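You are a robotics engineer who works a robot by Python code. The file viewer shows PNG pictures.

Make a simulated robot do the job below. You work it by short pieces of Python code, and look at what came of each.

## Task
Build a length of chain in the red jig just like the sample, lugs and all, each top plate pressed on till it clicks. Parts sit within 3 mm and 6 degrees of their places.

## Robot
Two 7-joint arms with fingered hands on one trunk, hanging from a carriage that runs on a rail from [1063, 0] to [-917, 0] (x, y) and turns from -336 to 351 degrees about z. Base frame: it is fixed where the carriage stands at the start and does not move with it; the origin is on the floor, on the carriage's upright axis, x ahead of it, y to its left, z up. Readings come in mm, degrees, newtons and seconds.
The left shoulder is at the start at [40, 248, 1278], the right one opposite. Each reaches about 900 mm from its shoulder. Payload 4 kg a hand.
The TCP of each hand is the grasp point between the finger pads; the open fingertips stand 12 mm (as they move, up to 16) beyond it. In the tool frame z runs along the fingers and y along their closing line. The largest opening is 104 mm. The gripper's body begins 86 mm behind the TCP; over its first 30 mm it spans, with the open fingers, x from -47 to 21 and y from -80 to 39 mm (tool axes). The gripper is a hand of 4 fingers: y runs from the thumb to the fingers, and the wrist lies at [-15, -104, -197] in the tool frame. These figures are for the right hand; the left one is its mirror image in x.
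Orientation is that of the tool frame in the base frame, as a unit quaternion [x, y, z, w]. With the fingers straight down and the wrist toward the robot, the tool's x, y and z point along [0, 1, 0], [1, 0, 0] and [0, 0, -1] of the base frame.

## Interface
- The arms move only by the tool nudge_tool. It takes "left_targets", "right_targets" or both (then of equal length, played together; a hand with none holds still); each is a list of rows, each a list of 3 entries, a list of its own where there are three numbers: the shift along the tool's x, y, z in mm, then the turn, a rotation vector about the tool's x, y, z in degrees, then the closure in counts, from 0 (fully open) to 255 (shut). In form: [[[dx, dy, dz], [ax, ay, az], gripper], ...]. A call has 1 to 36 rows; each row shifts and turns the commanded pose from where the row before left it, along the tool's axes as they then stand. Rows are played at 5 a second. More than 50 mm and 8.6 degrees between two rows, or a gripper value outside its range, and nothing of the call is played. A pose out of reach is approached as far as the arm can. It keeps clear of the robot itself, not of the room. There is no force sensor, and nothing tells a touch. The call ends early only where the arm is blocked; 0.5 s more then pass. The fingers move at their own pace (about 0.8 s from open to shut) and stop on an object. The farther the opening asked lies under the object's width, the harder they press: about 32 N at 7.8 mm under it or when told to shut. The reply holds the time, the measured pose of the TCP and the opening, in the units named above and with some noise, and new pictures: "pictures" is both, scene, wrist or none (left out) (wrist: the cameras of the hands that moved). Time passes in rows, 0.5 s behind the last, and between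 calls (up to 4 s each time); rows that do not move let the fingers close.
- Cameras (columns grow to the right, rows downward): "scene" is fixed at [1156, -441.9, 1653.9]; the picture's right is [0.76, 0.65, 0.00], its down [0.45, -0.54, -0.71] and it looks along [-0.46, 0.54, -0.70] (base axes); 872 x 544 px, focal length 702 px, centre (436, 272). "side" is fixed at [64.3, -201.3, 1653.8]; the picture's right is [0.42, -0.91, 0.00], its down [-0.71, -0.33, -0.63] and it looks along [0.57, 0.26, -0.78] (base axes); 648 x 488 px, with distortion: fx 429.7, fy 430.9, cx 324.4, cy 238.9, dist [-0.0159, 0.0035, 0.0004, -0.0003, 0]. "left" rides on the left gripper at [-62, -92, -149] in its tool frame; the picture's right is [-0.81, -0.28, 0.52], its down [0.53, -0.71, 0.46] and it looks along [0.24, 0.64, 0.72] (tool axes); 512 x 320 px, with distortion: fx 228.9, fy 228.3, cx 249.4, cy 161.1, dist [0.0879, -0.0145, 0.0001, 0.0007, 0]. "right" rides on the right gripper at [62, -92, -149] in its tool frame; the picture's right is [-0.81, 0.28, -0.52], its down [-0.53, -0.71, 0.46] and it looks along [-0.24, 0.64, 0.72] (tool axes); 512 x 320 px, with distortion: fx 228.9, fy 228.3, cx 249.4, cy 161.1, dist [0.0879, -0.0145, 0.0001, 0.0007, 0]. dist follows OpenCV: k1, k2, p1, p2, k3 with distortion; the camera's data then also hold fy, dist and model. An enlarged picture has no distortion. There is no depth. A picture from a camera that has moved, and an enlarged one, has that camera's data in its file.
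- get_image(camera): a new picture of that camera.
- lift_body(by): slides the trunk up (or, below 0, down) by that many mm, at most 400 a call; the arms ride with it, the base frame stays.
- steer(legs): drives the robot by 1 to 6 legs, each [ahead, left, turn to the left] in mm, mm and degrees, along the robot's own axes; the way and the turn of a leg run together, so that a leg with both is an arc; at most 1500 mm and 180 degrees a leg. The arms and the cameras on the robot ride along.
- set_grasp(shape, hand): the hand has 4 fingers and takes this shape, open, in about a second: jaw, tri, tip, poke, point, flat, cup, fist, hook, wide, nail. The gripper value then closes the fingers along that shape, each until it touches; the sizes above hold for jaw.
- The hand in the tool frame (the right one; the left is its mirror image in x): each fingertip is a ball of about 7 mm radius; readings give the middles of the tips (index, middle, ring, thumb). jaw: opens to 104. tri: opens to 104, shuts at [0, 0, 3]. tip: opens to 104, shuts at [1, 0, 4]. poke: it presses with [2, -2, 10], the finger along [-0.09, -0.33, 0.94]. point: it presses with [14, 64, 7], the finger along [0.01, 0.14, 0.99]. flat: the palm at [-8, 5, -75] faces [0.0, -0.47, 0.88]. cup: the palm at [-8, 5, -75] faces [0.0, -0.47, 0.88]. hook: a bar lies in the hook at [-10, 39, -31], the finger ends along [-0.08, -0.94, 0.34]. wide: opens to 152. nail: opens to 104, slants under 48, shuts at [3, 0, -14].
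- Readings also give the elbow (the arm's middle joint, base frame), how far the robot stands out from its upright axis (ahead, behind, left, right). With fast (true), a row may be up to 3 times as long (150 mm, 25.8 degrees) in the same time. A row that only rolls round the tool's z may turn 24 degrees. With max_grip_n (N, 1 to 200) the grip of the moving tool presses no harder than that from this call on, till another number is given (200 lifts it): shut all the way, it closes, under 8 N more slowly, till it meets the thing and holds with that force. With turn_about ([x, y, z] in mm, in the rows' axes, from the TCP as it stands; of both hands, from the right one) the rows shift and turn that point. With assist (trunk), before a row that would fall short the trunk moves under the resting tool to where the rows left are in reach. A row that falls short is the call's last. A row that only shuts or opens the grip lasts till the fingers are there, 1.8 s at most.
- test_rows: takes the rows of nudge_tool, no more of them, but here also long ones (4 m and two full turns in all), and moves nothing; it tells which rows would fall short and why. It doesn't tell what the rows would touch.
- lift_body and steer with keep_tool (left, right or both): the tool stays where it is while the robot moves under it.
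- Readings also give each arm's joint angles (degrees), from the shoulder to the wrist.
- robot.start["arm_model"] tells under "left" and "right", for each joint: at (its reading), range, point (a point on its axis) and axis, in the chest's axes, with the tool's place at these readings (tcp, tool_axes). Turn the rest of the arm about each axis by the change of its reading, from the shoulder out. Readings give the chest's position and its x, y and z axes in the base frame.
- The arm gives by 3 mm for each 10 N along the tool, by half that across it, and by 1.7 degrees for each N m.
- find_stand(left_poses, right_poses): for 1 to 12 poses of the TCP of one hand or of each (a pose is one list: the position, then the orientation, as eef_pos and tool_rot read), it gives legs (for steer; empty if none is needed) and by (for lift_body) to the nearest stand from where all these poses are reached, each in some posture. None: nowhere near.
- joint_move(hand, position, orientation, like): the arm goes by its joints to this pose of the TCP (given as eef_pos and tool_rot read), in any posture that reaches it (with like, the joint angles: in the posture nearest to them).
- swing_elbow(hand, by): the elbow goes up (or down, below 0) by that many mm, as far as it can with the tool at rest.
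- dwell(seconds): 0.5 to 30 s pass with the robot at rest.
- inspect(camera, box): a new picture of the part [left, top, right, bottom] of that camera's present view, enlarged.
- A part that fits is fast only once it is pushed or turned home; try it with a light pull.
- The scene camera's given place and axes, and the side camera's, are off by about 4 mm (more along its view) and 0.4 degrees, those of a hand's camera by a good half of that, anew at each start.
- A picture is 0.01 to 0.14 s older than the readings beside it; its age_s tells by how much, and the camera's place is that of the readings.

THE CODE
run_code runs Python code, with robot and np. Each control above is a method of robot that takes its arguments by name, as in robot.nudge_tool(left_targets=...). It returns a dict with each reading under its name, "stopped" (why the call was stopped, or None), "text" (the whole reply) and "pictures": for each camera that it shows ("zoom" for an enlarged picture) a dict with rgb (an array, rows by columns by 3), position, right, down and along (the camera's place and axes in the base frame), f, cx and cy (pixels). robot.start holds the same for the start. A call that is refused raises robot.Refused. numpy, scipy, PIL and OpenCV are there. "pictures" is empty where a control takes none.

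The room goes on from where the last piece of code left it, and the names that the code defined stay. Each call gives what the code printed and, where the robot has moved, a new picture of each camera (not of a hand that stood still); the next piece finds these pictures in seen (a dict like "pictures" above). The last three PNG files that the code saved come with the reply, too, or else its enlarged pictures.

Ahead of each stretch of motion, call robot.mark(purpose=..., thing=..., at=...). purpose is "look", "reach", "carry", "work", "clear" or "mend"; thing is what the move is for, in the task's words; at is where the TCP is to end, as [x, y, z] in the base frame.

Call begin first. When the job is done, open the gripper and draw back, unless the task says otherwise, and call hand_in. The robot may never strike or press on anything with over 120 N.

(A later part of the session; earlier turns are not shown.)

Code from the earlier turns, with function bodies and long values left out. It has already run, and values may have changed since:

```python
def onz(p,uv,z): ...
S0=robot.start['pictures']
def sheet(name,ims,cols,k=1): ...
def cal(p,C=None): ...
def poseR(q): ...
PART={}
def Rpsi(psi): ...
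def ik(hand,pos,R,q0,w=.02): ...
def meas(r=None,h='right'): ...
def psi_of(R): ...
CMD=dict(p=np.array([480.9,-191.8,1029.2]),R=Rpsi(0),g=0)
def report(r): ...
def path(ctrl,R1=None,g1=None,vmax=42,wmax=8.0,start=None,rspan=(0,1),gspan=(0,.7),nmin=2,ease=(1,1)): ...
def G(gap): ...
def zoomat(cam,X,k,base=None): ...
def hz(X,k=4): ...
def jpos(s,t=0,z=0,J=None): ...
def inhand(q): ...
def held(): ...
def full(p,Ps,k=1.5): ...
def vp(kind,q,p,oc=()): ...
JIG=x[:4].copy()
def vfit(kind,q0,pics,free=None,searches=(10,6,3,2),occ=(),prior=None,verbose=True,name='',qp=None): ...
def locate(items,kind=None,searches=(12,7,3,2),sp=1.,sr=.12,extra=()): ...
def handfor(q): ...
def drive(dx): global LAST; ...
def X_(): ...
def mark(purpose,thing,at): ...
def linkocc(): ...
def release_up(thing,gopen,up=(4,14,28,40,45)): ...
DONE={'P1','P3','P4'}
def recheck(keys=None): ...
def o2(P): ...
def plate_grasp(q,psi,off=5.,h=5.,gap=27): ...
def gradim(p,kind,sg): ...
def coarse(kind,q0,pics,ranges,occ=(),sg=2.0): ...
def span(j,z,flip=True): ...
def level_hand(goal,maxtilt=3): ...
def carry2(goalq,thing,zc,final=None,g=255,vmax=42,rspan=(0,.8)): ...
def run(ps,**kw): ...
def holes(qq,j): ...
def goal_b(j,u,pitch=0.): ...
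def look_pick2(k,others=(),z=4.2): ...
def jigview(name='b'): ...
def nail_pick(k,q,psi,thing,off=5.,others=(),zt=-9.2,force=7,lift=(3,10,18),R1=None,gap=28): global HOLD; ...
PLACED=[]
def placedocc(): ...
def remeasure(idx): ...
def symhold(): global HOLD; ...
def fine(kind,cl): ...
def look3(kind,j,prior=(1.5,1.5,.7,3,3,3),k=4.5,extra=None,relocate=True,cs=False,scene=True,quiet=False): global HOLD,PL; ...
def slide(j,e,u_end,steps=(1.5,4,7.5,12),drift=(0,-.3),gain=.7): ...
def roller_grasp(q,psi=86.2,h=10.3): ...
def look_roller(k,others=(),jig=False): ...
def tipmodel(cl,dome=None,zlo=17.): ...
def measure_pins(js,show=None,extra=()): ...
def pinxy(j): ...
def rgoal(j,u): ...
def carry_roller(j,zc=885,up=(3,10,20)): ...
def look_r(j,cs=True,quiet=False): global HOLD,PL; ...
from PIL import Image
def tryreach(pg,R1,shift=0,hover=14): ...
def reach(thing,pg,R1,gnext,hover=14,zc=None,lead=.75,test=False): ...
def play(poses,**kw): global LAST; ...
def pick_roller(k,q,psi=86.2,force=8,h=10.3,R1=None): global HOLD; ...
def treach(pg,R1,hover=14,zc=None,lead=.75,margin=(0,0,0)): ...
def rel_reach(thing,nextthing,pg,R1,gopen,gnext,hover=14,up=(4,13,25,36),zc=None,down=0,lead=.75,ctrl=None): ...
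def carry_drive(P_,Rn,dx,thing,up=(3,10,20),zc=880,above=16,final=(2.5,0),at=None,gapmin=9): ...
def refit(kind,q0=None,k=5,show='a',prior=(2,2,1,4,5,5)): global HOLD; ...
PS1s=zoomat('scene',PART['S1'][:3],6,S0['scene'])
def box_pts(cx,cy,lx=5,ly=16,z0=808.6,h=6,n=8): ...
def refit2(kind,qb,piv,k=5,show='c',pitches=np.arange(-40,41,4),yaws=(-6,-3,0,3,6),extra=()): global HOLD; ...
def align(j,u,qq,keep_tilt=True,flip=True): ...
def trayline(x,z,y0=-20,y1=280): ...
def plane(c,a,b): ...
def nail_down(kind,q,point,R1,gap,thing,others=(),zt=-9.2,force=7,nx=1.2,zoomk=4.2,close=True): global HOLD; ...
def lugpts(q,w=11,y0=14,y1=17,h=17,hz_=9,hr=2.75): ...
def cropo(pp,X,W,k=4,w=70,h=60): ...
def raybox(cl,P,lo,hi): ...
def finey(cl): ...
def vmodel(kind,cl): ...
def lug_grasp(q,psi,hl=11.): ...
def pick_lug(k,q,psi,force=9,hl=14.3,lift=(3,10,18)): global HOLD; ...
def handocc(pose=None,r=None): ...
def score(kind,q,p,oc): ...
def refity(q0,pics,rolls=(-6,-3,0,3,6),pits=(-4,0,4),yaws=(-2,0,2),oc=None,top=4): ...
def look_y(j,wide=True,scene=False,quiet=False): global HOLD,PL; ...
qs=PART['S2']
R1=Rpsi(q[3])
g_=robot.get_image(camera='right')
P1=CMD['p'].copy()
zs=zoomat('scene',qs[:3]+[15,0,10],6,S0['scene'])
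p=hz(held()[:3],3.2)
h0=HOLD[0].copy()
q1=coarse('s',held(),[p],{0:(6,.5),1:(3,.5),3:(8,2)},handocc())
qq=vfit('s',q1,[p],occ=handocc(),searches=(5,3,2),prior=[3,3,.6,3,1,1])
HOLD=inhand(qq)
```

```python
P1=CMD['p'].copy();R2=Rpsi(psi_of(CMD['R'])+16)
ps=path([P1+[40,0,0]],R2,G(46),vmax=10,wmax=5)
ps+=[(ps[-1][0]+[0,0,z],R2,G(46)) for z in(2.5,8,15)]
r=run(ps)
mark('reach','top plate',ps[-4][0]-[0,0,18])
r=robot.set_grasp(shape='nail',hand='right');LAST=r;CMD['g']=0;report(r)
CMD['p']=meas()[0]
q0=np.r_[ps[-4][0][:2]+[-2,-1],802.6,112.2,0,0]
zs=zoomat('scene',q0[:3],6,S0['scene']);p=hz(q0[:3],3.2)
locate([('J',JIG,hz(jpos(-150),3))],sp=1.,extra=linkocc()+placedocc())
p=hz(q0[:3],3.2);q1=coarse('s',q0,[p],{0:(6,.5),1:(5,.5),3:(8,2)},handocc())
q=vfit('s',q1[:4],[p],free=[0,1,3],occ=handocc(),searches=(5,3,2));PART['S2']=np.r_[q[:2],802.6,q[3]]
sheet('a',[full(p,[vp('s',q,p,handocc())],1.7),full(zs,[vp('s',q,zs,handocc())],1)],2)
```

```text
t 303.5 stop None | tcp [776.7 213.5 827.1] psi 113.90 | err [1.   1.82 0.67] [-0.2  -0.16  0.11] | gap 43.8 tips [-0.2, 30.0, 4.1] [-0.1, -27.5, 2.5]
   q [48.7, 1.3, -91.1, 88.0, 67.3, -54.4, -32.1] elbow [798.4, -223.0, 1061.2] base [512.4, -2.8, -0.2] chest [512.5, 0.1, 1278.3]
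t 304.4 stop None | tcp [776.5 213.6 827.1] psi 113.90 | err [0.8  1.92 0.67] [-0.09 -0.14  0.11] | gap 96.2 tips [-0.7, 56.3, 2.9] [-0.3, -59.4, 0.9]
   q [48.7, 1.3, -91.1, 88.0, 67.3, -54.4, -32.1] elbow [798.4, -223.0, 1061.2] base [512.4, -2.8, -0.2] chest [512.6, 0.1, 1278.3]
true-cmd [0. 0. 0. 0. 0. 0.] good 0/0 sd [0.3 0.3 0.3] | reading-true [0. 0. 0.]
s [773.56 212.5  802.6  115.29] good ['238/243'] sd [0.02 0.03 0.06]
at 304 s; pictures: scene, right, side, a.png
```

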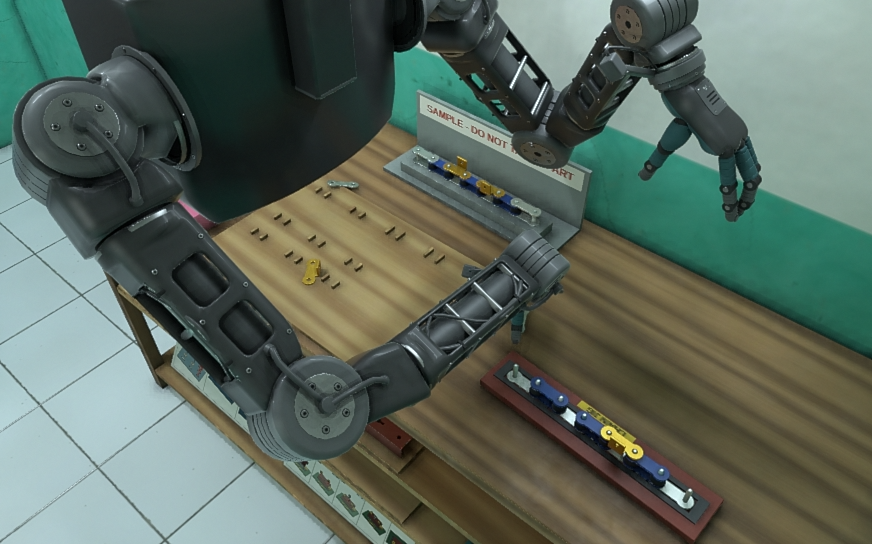

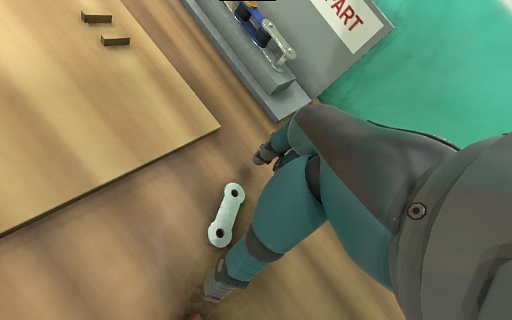

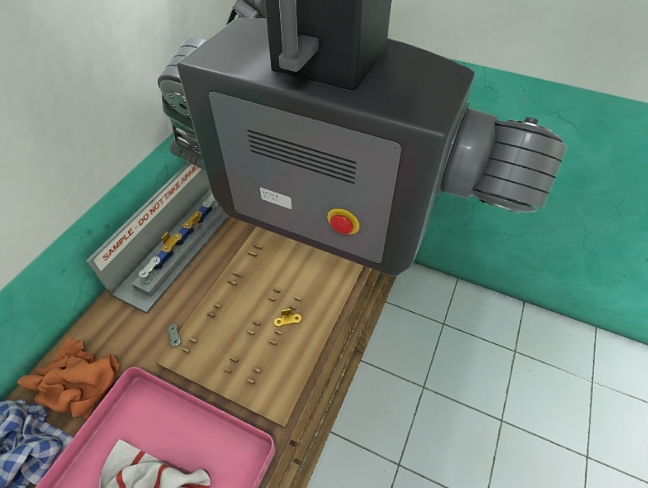

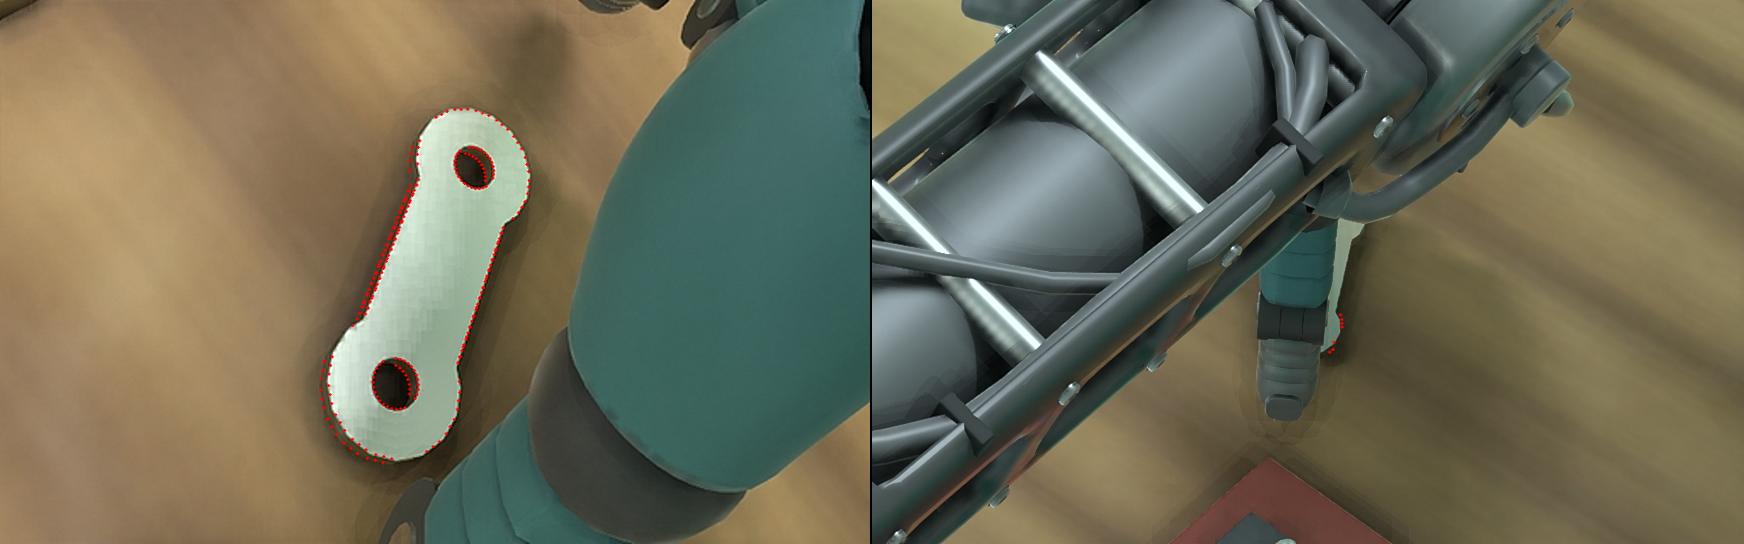

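```python
PSI=PART['S2'][3]-90
pg,R1=plate_grasp(PART['S2'],PSI,off=3,h=7.8)
mark('reach','top plate',pg)
p0=CMD['p'].copy()
r=run(path([p0,p0*[1,1,0]+[0,0,p0[2]-4],pg+[0,0,9]],R1,G(28),rspan=(0,.95),gspan=(0,.35)))
CMD['p']=(CMD['p']+meas()[0])/2
p=hz(PART['S2'][:3],4.2);locate([('s',PART['S2'],p),('J',JIG,hz(jpos(-150),3))],sp=1.5,extra=linkocc()+placedocc())
q=vfit('s',PART['S2'],[p],free=[0,1,2,3],occ=handocc(),searches=(4,2),prior=[3,3,.3,3]);print(q-PART['S2'])
zs=zoomat('scene',q[:3],6,S0['scene'])
sheet('a',[full(p,[vp('s',q,p,handocc())],1.7),full(zs,[vp('s',q,zs,handocc())],1)],2)
ZLO=20.5;measure_pins([6]);ZLO=12;measure_pins([7])
```

```text
t 307.7 stop None | tcp [773.8 211.5 801.8] psi 25.42 | err [-0.41 -1.97 -0.6 ] [-0.22 -0.13  0.13] | gap 28.1 tips [2.1, 21.1, -13.3] [3.0, -22.2, -14.6]
   q [23.1, -3.4, -88.2, 93.9, -10.5, -81.9, 65.8] elbow [677.8, -199.0, 980.7] base [512.4, -2.8, -0.2] chest [512.8, -1.2, 1278.0]
true-cmd [ 0.28  0.99 -0.32  0.01  0.01 -0.02] good 117/131 sd [0.14 0.03 0.22] | reading-true [-0.49 -1.97  0.02]
s [773.59 212.5  802.61 115.45] good ['117/132'] sd [0.11 0.03 0.15 0.1 ]
[ 0.02 -0.    0.01  0.16]
6 [-0.    0.01] | in jig: [[-0.19, -0.69]]
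7 [-0.01  0.01] | in jig: [[-0.26, -0.36]]
at 308 s; pictures: scene, right, side, a.png
```

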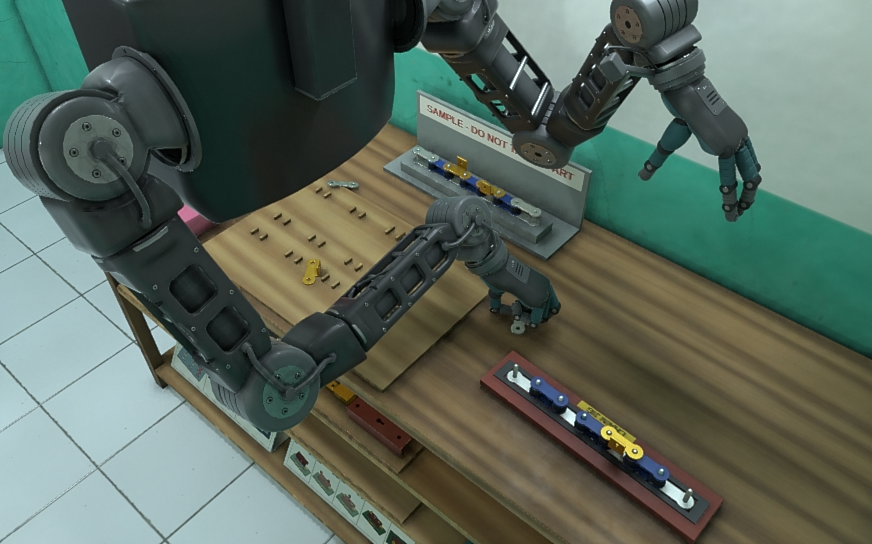

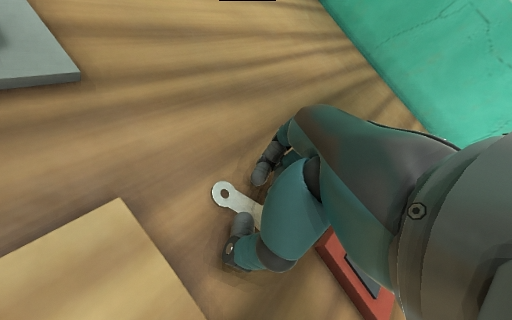

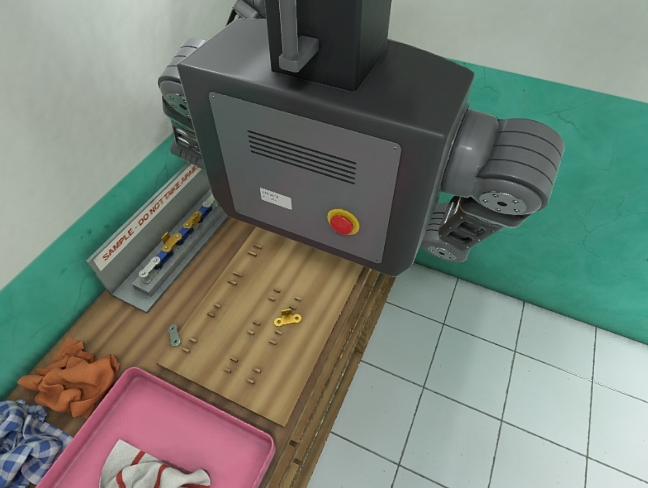

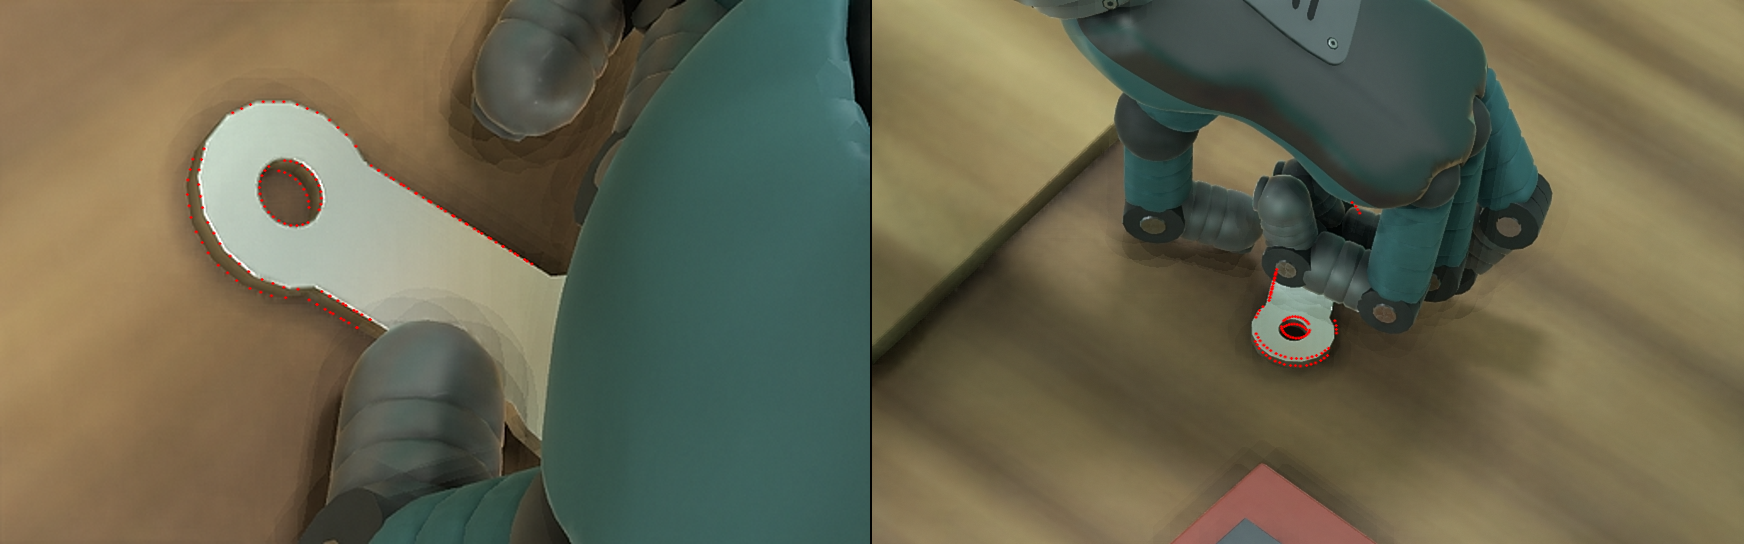

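```python
q=PART['S2'].copy()
qq=nail_down('s',q,q[:3],Rpsi(q[3]-90),28,'top plate',nx=-.8,zoomk=4.5,zt=-9.1)
assert 8.5<LAST['right_finger_gap']<15.5
P1=CMD['p'].copy();R1=CMD['R'];mark('carry','top plate',P1+[0,0,18])
r=play([(P1+[0,0,z],R1,255) for z in(3,10,18)]);DONE.add('S2')
qq=refit2('S',held(),0,pitches=np.arange(-12,13,4),yaws=(-3,0,3),show='b')
```

```text
t 308.6 stop None | tcp [774.3 212.  794.1] psi 25.48 | err [ 0.17 -1.65 -0.4 ] [-0.06 -0.1   0.19] | gap 28.1 tips [2.1, 21.1, -13.3] [3.0, -22.2, -14.6]
   q [22.8, -3.3, -88.4, 92.9, -10.8, -80.8, 66.1] elbow [681.9, -198.3, 982.2] base [512.4, -2.8, -0.2] chest [512.8, -1.1, 1278.0]
true-cmd [ 0.31  0.03 -0.04 -0.    0.    0.  ] good 126/142 sd [0.13 0.03 0.19] | reading-true [-0.13 -1.67 -0.36]
tcp - wanted [0.31 0.03 0.96]
t 310.0 stop None | tcp [774.3 212.  793.6] psi 25.48 | err [-0.13 -1.67  0.1 ] [-0.06 -0.1   0.19] | gap 11.5 tips [3.3, 12.4, -12.4] [2.7, -16.1, -14.4]
   q [22.8, -3.3, -88.4, 92.8, -10.8, -80.7, 66.2] elbow [679.6, -197.7, 980.0] base [512.4, -2.8, -0.2] chest [512.8, -1.2, 1278.0]
s [773.07 212.26 802.56 114.86  -0.13   0.26] good ['92/113'] sd [0.14 0.04 0.21 0.26 0.26 0.34]
hold [-0.69 -1.84 -9.06]
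t 311.1 stop None | tcp [774.5 211.6 810.6] psi 25.48 | err [ 0.07 -2.07 -0.9 ] [-0.22 -0.13  0.19] | gap 10.9 tips [2.7, 12.7, -12.8] [2.4, -14.6, -13.8]
   q [23.1, -3.5, -87.6, 95.1, -10.3, -83.1, 64.9] elbow [678.4, -197.1, 981.3] base [512.4, -2.8, -0.2] chest [512.8, -1.2, 1278.0]
[(np.float64(0.8), [115.0, -0.0, 0.0]), (np.float64(0.74), [112.0, -0.0, 4.0]), (np.float64(0.68), [118.0, -0.0, 4.0]), (np.float64(0.58), [118.0, -0.0, -4.0])]
s [772.99 212.33 820.35 113.14  -0.68   2.75] good ['89/116'] sd [0.26 0.04 0.39 0.32 0.35 0.43]
hold [-0.6  -1.88 -8.85]
at 311 s; pictures: scene, right, side, a.png, b.png
```

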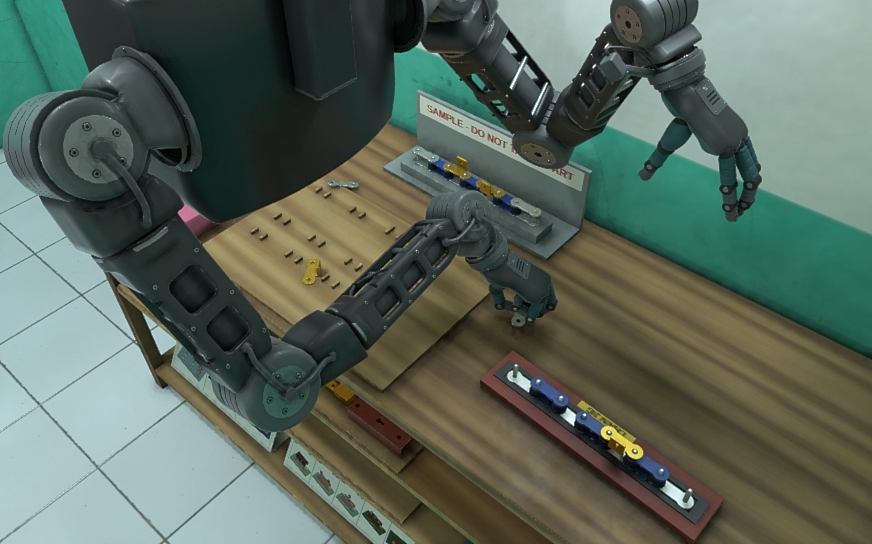

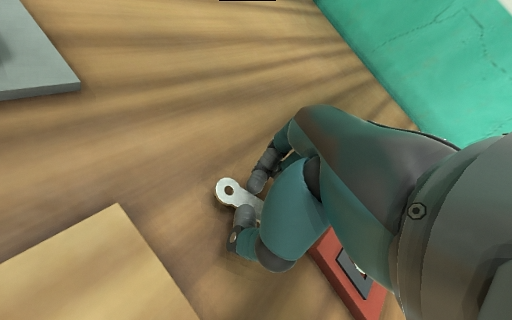

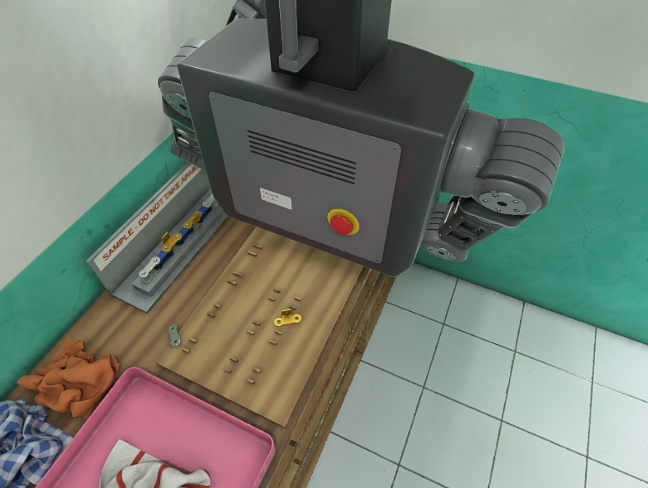

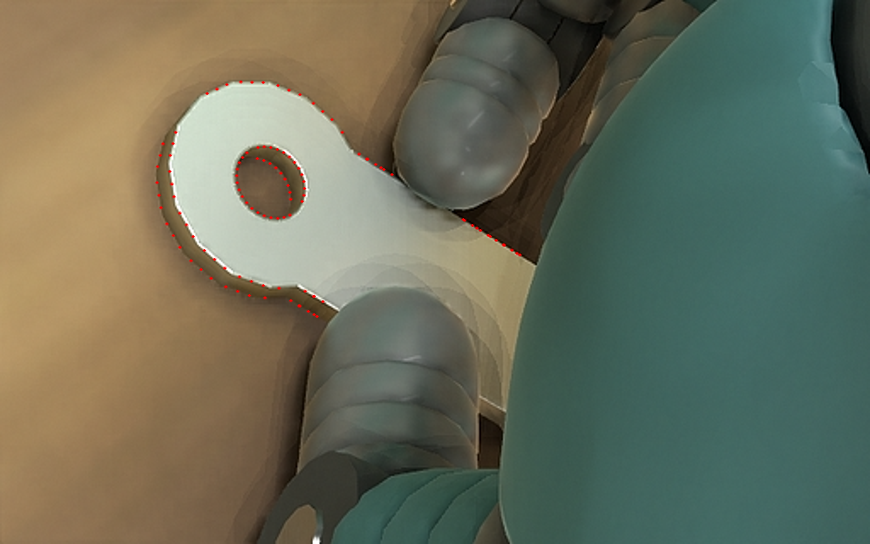

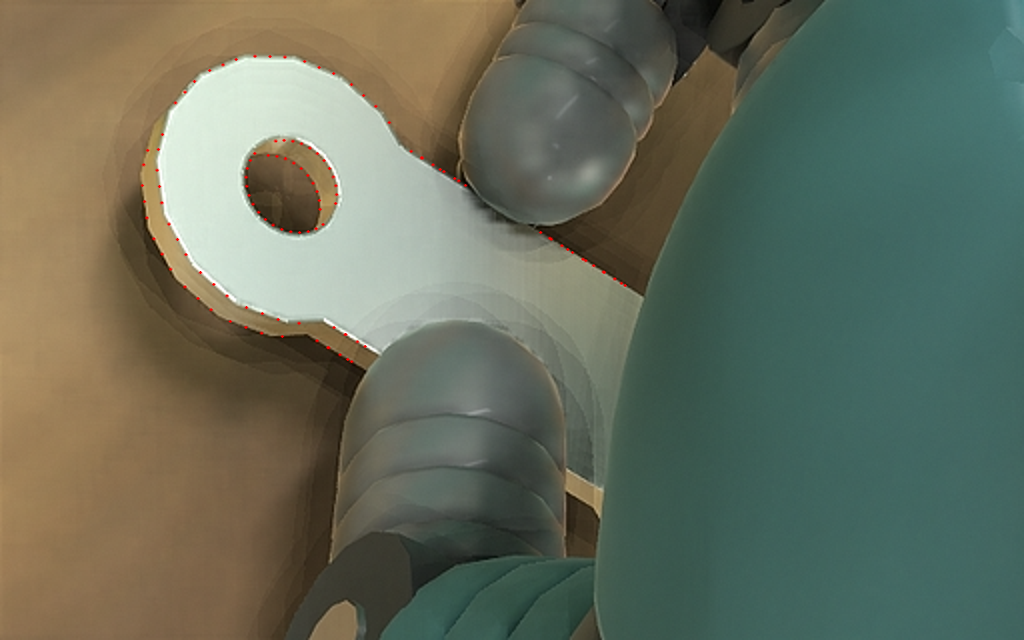

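```python
symhold()
P_,Rn=handfor(goal_b(6,32.5))
r=carry_drive(P_,Rn,55,'top plate',up=(),zc=888,above=28,at=P_-[0,0,11],gapmin=8)
qq,e=look3('S',6,cs=True,scene=False)
```

```text
t 314.0 stop None | tcp [1042.1   89.9  869.9] psi 88.75 | err [ 0.13  1.56 -1.56] [ 0.08 -0.26 -0.1 ] | gap 10.9 tips [2.7, 12.7, -12.8] [2.6, -15.0, -15.3]
   q [54.5, 9.2, -68.4, 66.6, 78.7, -61.7, -43.8] elbow [825.7, -271.6, 1100.8] base [512.4, -2.8, -0.2] chest [512.8, -1.0, 1278.5]
t 315.4 stop None | tcp [1095.4   89.8  870.4] psi 88.75 | err [-0.93  0.73 -0.53] [-0.03 -0.26 -0.09] | gap 10.9 tips [2.7, 12.7, -12.8] [0.8, -15.3, -15.3]
   q [54.5, 9.3, -68.5, 66.8, 78.6, -61.6, -43.7] elbow [880.5, -270.6, 1097.6] base [570.3, 2.6, -0.0] chest [567.5, 0.2, 1278.0]
t 316.9 stop None | tcp [1097.2   90.2  843. ] psi 88.75 | err [ 0.23  1.86 -0.46] [-0.03 -0.26 -0.09] | gap 10.7 tips [2.7, 12.7, -12.8] [2.2, -14.9, -13.4]
   q [52.7, 7.9, -68.6, 63.0, 78.4, -59.8, -46.9] elbow [873.4, -262.7, 1089.2] base [570.6, 2.6, -0.0] chest [569.2, -1.0, 1276.4]
true-cmd [-0.24  0.7   0.44  0.    0.01 -0.01] good 69/69 sd [0.08 0.08 0.21] | reading-true [ 0.36  0.24 -0.67]
left off [ 0.41  0.07  0.53 -0.02 -0.01  0.05] good 126/126 sd [0.23 0.21 0.32]
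hand only [1098.17   87.96  852.47  180.      0.92    3.86] good ['96/119'] sd [0.07 0.19 0.33 0.33 0.34 0.48]
s [1098.18   88.34  851.85  180.56    0.88    3.14] good ['96/120', '115/115'] sd [0.03 0.02 0.04 0.08 0.21 0.15]
slip [-0.37  0.21  0.64] hold [-0.97 -1.67 -8.22]
hole underside - pin base (s,t,z): [ 0.32  0.45 30.96] [ 0.21  3.14 33.15]
at 317 s; pictures: scene, right, left, side, a.png
```

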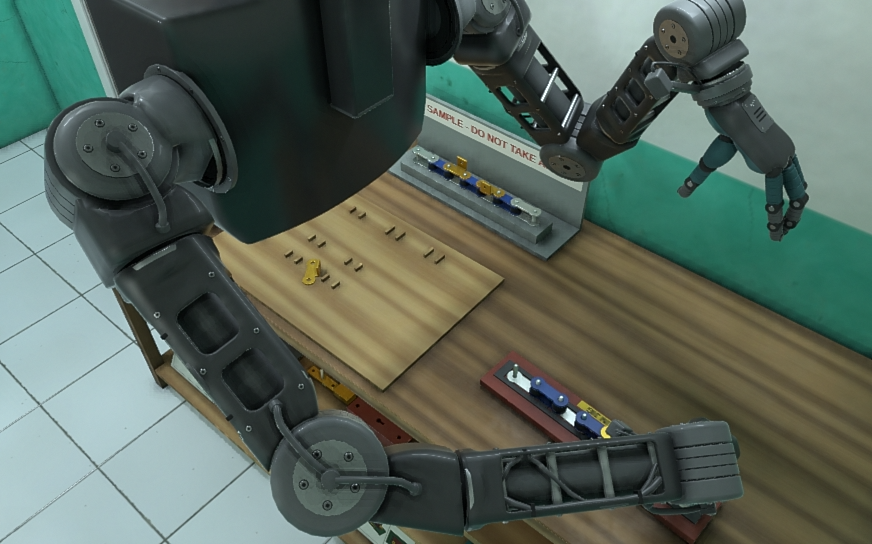

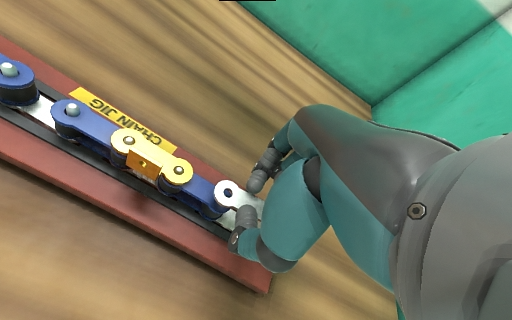

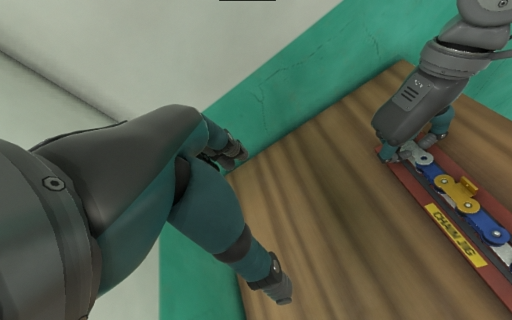

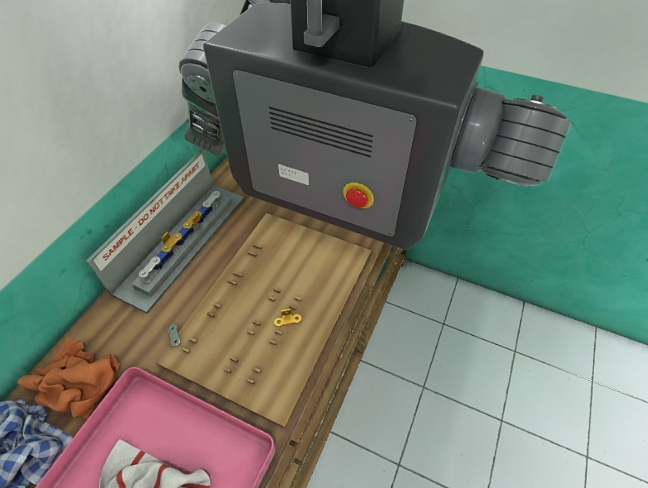

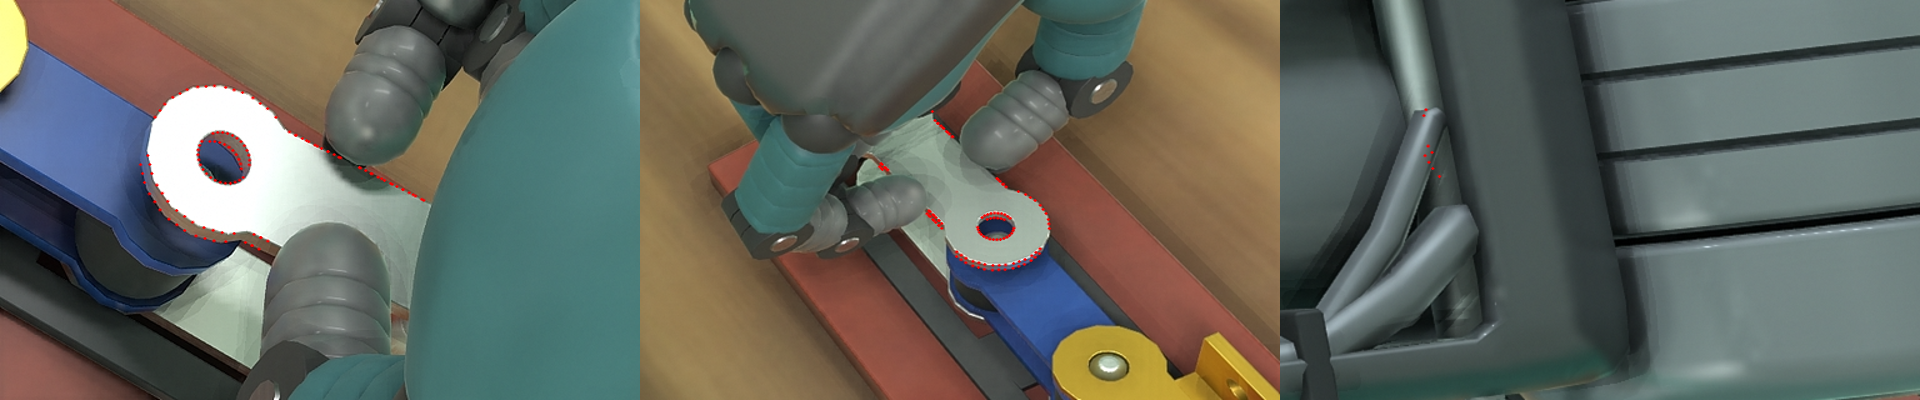

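```python
r=align(6,28.8,qq,keep_tilt=False)
qq,e=look3('S',6,cs=False,scene=False)
```

```text
t 317.7 stop None | tcp [1095.6   86.9  840. ] psi 85.18 | err [-0.7  -1.48 -0.53] [-0.25 -0.19  0.16] | gap 10.7 tips [2.7, 12.7, -12.8] [2.2, -14.9, -13.4]
   q [52.0, 8.0, -67.6, 62.0, 79.3, -59.7, -44.3] elbow [868.7, -266.4, 1085.4] base [570.6, 2.6, -0.0] chest [569.2, -0.9, 1276.4]
true-cmd [-0.31 -0.72 -0.52 -0.01 -0.03  0.07] good 68/68 sd [0.08 0.09 0.21] | reading-true [-0.39 -0.76 -0.01]
left off [ 0.41 -0.    0.48 -0.02 -0.01  0.05] good 126/126 sd [0.23 0.21 0.32]
hand only [1097.74   85.71  848.21  176.18   -0.49    0.85] good ['102/118'] sd [0.07 0.2  0.33 0.33 0.34 0.46]
s [1097.74   85.76  848.19  176.89   -0.25   -0.09] good ['99/118', '120/124'] sd [0.02 0.02 0.04 0.08 0.22 0.14]
slip [-0.08 -0.04 -0.12] hold [-1.05 -1.72 -8.34]
hole underside - pin base (s,t,z): [-0.21 -0.83 28.42] [-0.14 -0.7  28.36]
at 318 s; pictures: scene, right, side, a.png
```

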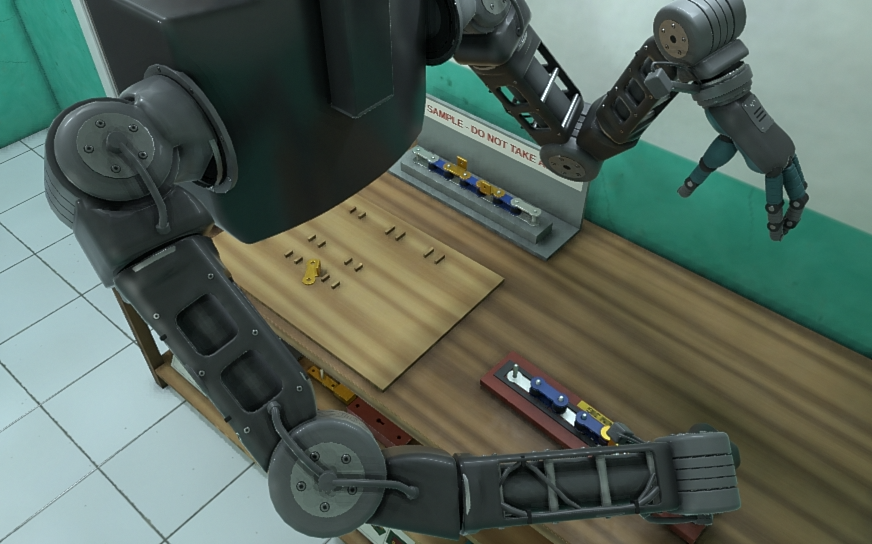

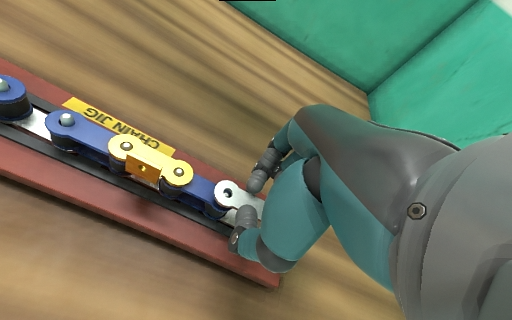

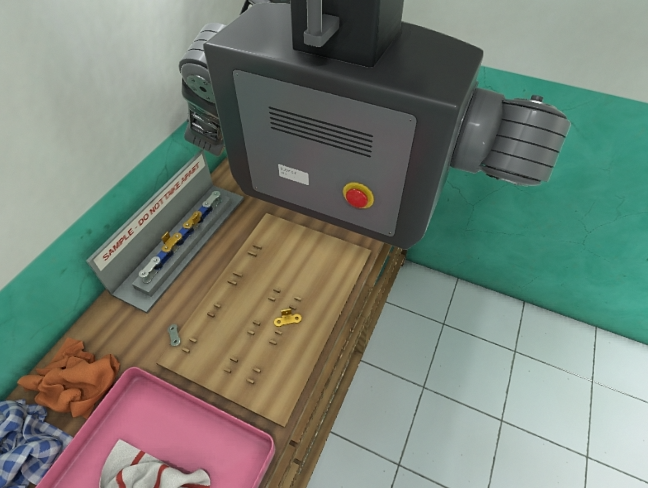

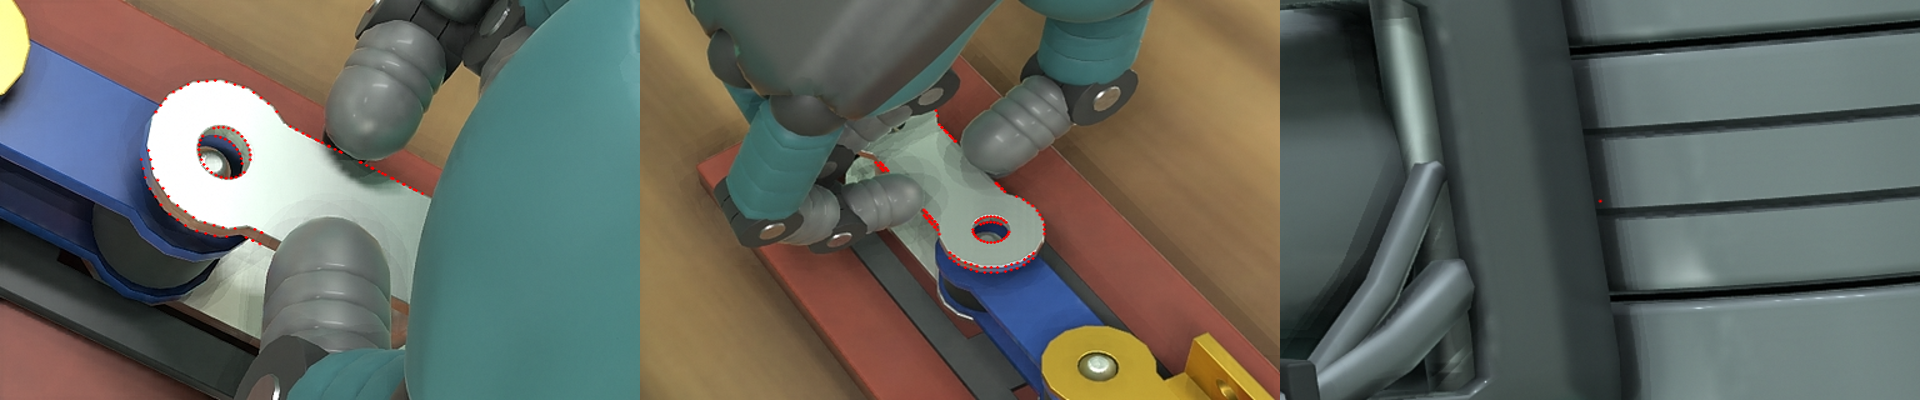

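```python
r=slide(6,e,21.2,steps=(.8,2.5,4.5),drift=(0,0),gain=.8)
qq,e=look3('S',6,cs=True,scene=False,prior=(1.5,1.5,1,3,3,6))
```

```text
t 318.7 stop None | tcp [1096.2   88.7  833.7] psi 85.18 | err [0.03 0.43 0.89] [-0.13 -0.16  0.08] | gap 10.7 tips [2.7, 12.7, -12.8] [2.2, -14.9, -13.4]
   q [51.6, 7.4, -67.6, 60.7, 79.3, -59.2, -45.4] elbow [871.9, -259.7, 1083.5] base [570.6, 2.6, -0.0] chest [569.1, -0.9, 1276.4]
true-cmd [ 0.08  0.33 -0.04 -0.   -0.03  0.07] good 66/66 sd [0.08 0.09 0.2 ] | reading-true [-0.05  0.1   0.93]
left off [ 0.39 -0.    0.49 -0.02 -0.01  0.05] good 130/130 sd [0.23 0.21 0.32]
hand only [1097.95   86.78  840.93  176.65    0.05    0.27] good ['78/79'] sd [0.08 0.27 0.45 0.38 0.38 0.53]
s [1097.95   86.67  841.11  176.86    0.12   -0.1 ] good ['74/79', '83/89'] sd [0.03 0.02 0.04 0.09 0.22 0.15]
slip [ 0.06 -0.03 -0.15] hold [-0.99 -1.75 -8.49]
hole underside - pin base (s,t,z): [-0.06  0.08 21.35] [ 0.01  0.19 21.28]
at 319 s; pictures: scene, right, side, a.png
```

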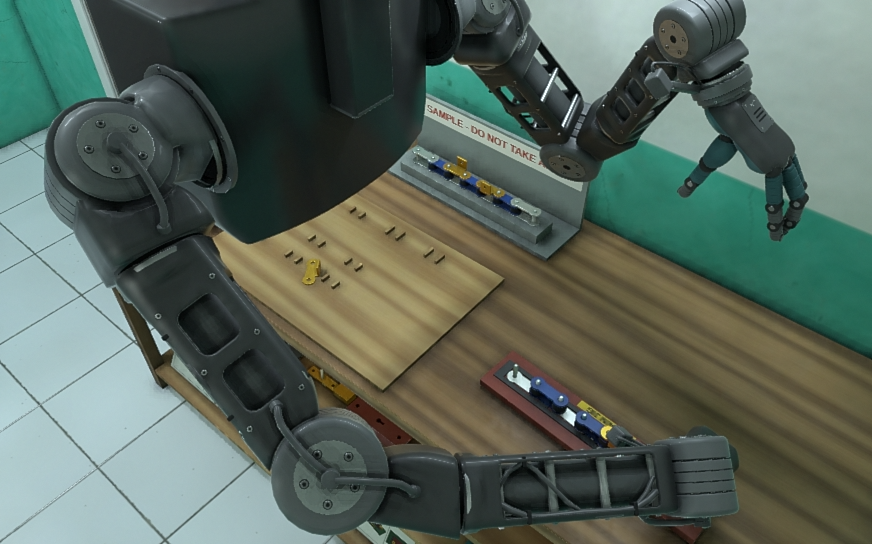

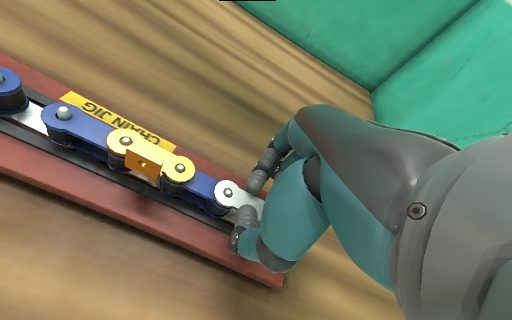

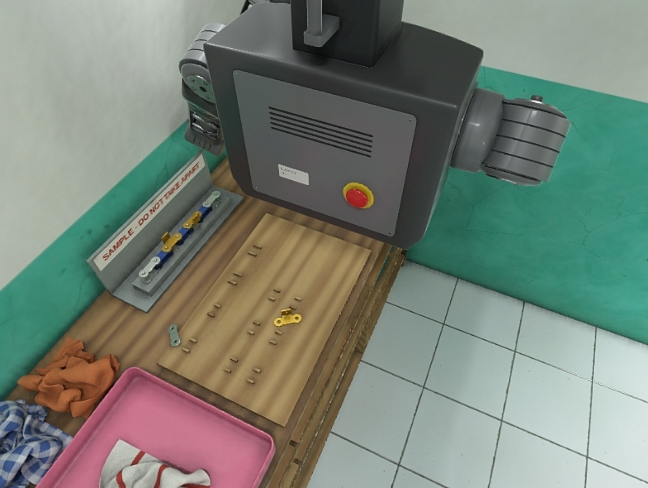

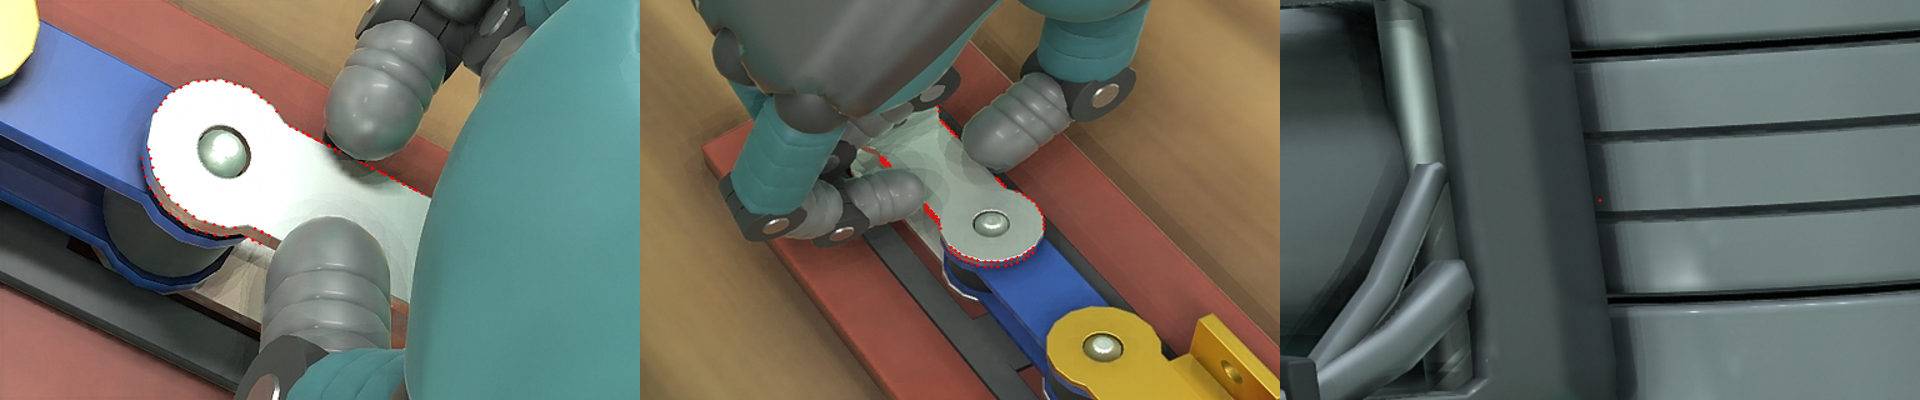

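```python
PLACED.append(('S',span(6,24.3)))
def s1_grasp(q,fp=1.,fr=1.,nx=-.8,zt=-9.3):
    R=poseR(np.r_[q[:4],q[4]*fr,q[5]*fp])@np.diag([-1.,1,-1]);return np.array(q[:3])-R@np.array([nx,-.8,zt]),R
ch=np.array(LAST['chest position'])
for X in(160,100,40,-20):
    for fp,fr in((1,.85),(0,.85),(-.5,.85)):
        pg,R1=s1_grasp(PART['S1'],fp,fr);sh=ch[0]-X
        qj,er=ik('right',pg+[sh,0,0]-ch,R1,np.array([45,-10,-100,80,60,-55,-40.]))
        print(X,fp,qj.round(0),round(er,1),treach(pg+[sh,0,0],R1,hover=14,zc=885,lead=.9,margin=(0,3,-4))[:150])
```

```text
160 1 [ 37. -23. -90.  63.  67. -79. -53.] 10.7 right hand would fall short: row 11, 12 (row 11: the arm would meet the robot's body; short by 10.0 mm and 2.0 degrees; no clear posture reaches the l
160 0 [  45.  -19. -100.   74.   68.  -65.  -47.] 0.0 every row is in reach right fingertips at the last pose, as now bent (base frame): [[708.0, 278.0, 807.0], [720.0, 283.0, 855.0], [731.0, 295.0, 862.0
160 -0.5 [  46.  -16. -102.   80.   62.  -60.  -44.] 0.0 every row is in reach right fingertips at the last pose, as now bent (base frame): [[708.0, 278.0, 807.0], [717.0, 279.0, 855.0], [727.0, 290.0, 864.0
100 1 [ 44. -23. -90.  57.  75. -77. -59.] 16.3 right hand would fall short: row 10, 11, 12, 14 (row 10: joint 2 at its end (1 is at the shoulder); short by 6.0 mm and 1.0 degrees; no clear posture 
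100 0 [ 47. -19. -96.  67.  72. -66. -56.] 0.0 every row is in reach right fingertips at the last pose, as now bent (base frame): [[768.0, 278.0, 807.0], [780.0, 283.0, 855.0], [791.0, 295.0, 862.0
100 -0.5 [ 48. -15. -98.  74.  68. -61. -53.] 0.0 every row is in reach right fingertips at the last pose, as now bent (base frame): [[767.0, 278.0, 807.0], [776.0, 278.0, 855.0], [786.0, 289.0, 864.0
40 1 [ 50. -23. -90.  51.  82. -75. -65.] 25.9 right hand would fall short: row 9, 10, 11, 13 (row 9: joint 2 at its end (1 is at the shoulder); short by 17.0 mm and 4.0 degrees; no clear posture r
40 0 [ 49. -21. -91.  57.  76. -68. -66.] 0.0 every row is in reach right fingertips at the last pose, as now bent (base frame): [[828.0, 277.0, 807.0], [840.0, 282.0, 855.0], [851.0, 294.0, 862.0
40 -0.5 [ 49. -16. -93.  65.  72. -62. -63.] 0.0 every row is in reach right fingertips at the last pose, as now bent (base frame): [[828.0, 277.0, 807.0], [837.0, 278.0, 855.0], [847.0, 289.0, 865.0
-20 1 [ 54. -23. -90.  45.  87. -74. -72.] 39.8 right hand would fall short: row 8, 9, 10, 11 (row 8: joint 2 at its end (1 is at the shoulder); short by 10.0 mm and 2.0 degrees; no clear posture re
-20 0 [ 53. -23. -90.  46.  82. -68. -75.] 7.0 right hand would fall short: row 9, 10 (row 9: joint 2 at its end (1 is at the shoulder); short by 5.0 mm and 1.0 degrees; the last pose is in reach w
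-20 -0.5 [ 51. -20. -88.  53.  76. -64. -75.] 0.0 every row is in reach right fingertips at the last pose, as now bent (base frame): [[888.0, 277.0, 807.0], [896.0, 278.0, 856.0], [907.0, 289.0, 865.0
at 319 s; pictures: scene, side
```

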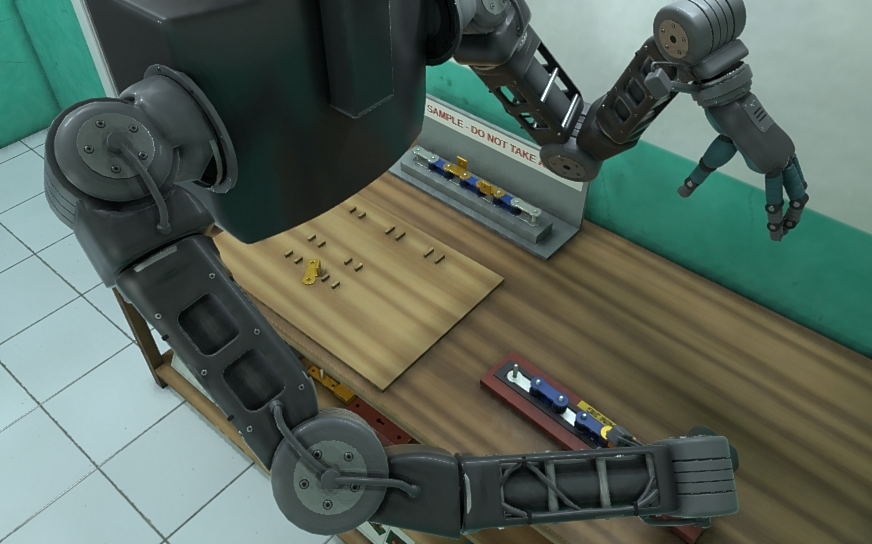

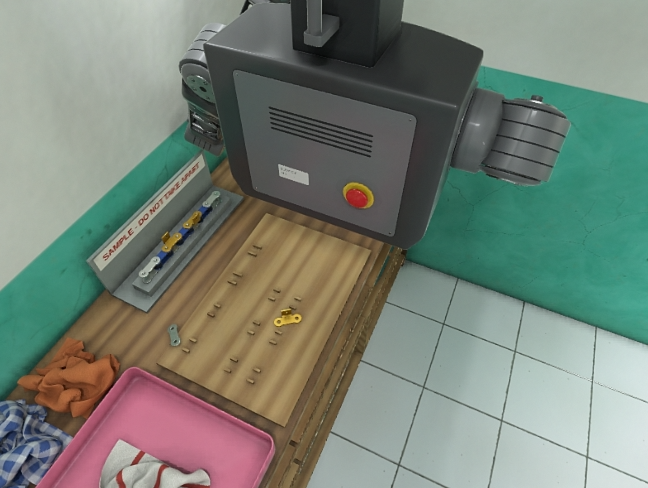

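```python
c=cal(PS1s)
for uv in((1270-872,83),(1335-872,55),(1150-872,70)): print('cloth',onz(c,uv,802))
def s1_grasp(q,fp=0.,fr=.9,nx=-.8,zt=-9.6):
    M=poseR(np.r_[q[:4],q[4]*fr,q[5]]);y=M[:,1];z0=np.array([0,0,-1.]);z0=z0-y*(z0@y);z0/=np.linalg.norm(z0)
    z=z0*(1-fp)-M[:,2]*fp;z/=np.linalg.norm(z);R=np.stack([np.cross(y,z),y,z],1)
    return np.array(q[:3])-R@np.array([nx,-.8,zt]),R
r=release_up('top plate',G(28),up=(4,13,26,38,43))
pg,R1=s1_grasp(PART['S1']);mark('reach','top plate',pg)
r=drive(-435)
recheck(['S1','Y1'])
for fp in(.6,.45,.3,.15,0):
    pg,R1=s1_grasp(PART['S1'],fp);print(fp,treach(pg,R1,hover=14,zc=885,lead=.75,margin=(-2,4,-5))[:120])
zs=zoomat('scene',jpos(90)+[0,0,15],6,S0['scene']);Image.fromarray(zs['rgb']).save('b.png')
```

```text
cloth [214.54 341.46 802.  ]
cloth [219.73 367.86 802.  ]
cloth [177.09 319.85 802.  ]
t 321.0 stop None | tcp [1096.    88.   875.1] psi 85.18 | err [-0.25 -0.6  -0.67] [-0.24 -0.13  0.02] | gap 28.5 tips [2.3, 20.5, -14.1] [1.8, -22.3, -14.3]
   q [53.7, 9.6, -66.6, 67.0, 78.7, -62.5, -40.1] elbow [877.2, -271.4, 1097.0] base [570.6, 2.6, -0.0] chest [569.1, -0.9, 1276.4]
t 324.1 stop None | tcp [657.5  88.4 876.4] psi 85.18 | err [ 0.54 -0.1   0.32] [-0.12 -0.13  0.02] | gap 28.5 tips [2.3, 20.5, -14.1] [1.8, -22.3, -14.3]
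   q [53.7, 9.6, -66.5, 67.0, 78.7, -62.6, -40.2] elbow [437.6, -271.1, 1094.7] base [128.0, -3.3, 0.0] chest [130.7, 0.8, 1277.8]
S1 [0.12 0.38 0.   0.1 ] 0.92 | Y1 [-0.17 -0.12  0.    0.81] 0.26 | 
0.6 right hand would fall short: row 11, 14, 15 (row 11: the arm would meet the robot's body; short by 17.0 mm and 2.0 degre
0.45 right hand would fall short: row 11 (row 11: the arm would meet the robot's body; short by 16.0 mm and 2.0 degrees; the 
0.3 right hand would fall short: row 12, 13, 14 (row 12: the arm would meet the robot's body; short by 5.0 mm and 0.0 degree
0.15 every row is in reach right fingertips at the last pose, as now bent (base frame): [[290.0, 282.0, 805.0], [312.0, 280.0
0 every row is in reach right fingertips at the last pose, as now bent (base frame): [[290.0, 282.0, 804.0], [312.0, 279.0
at 324 s; pictures: scene, right, left, side, b.png
```

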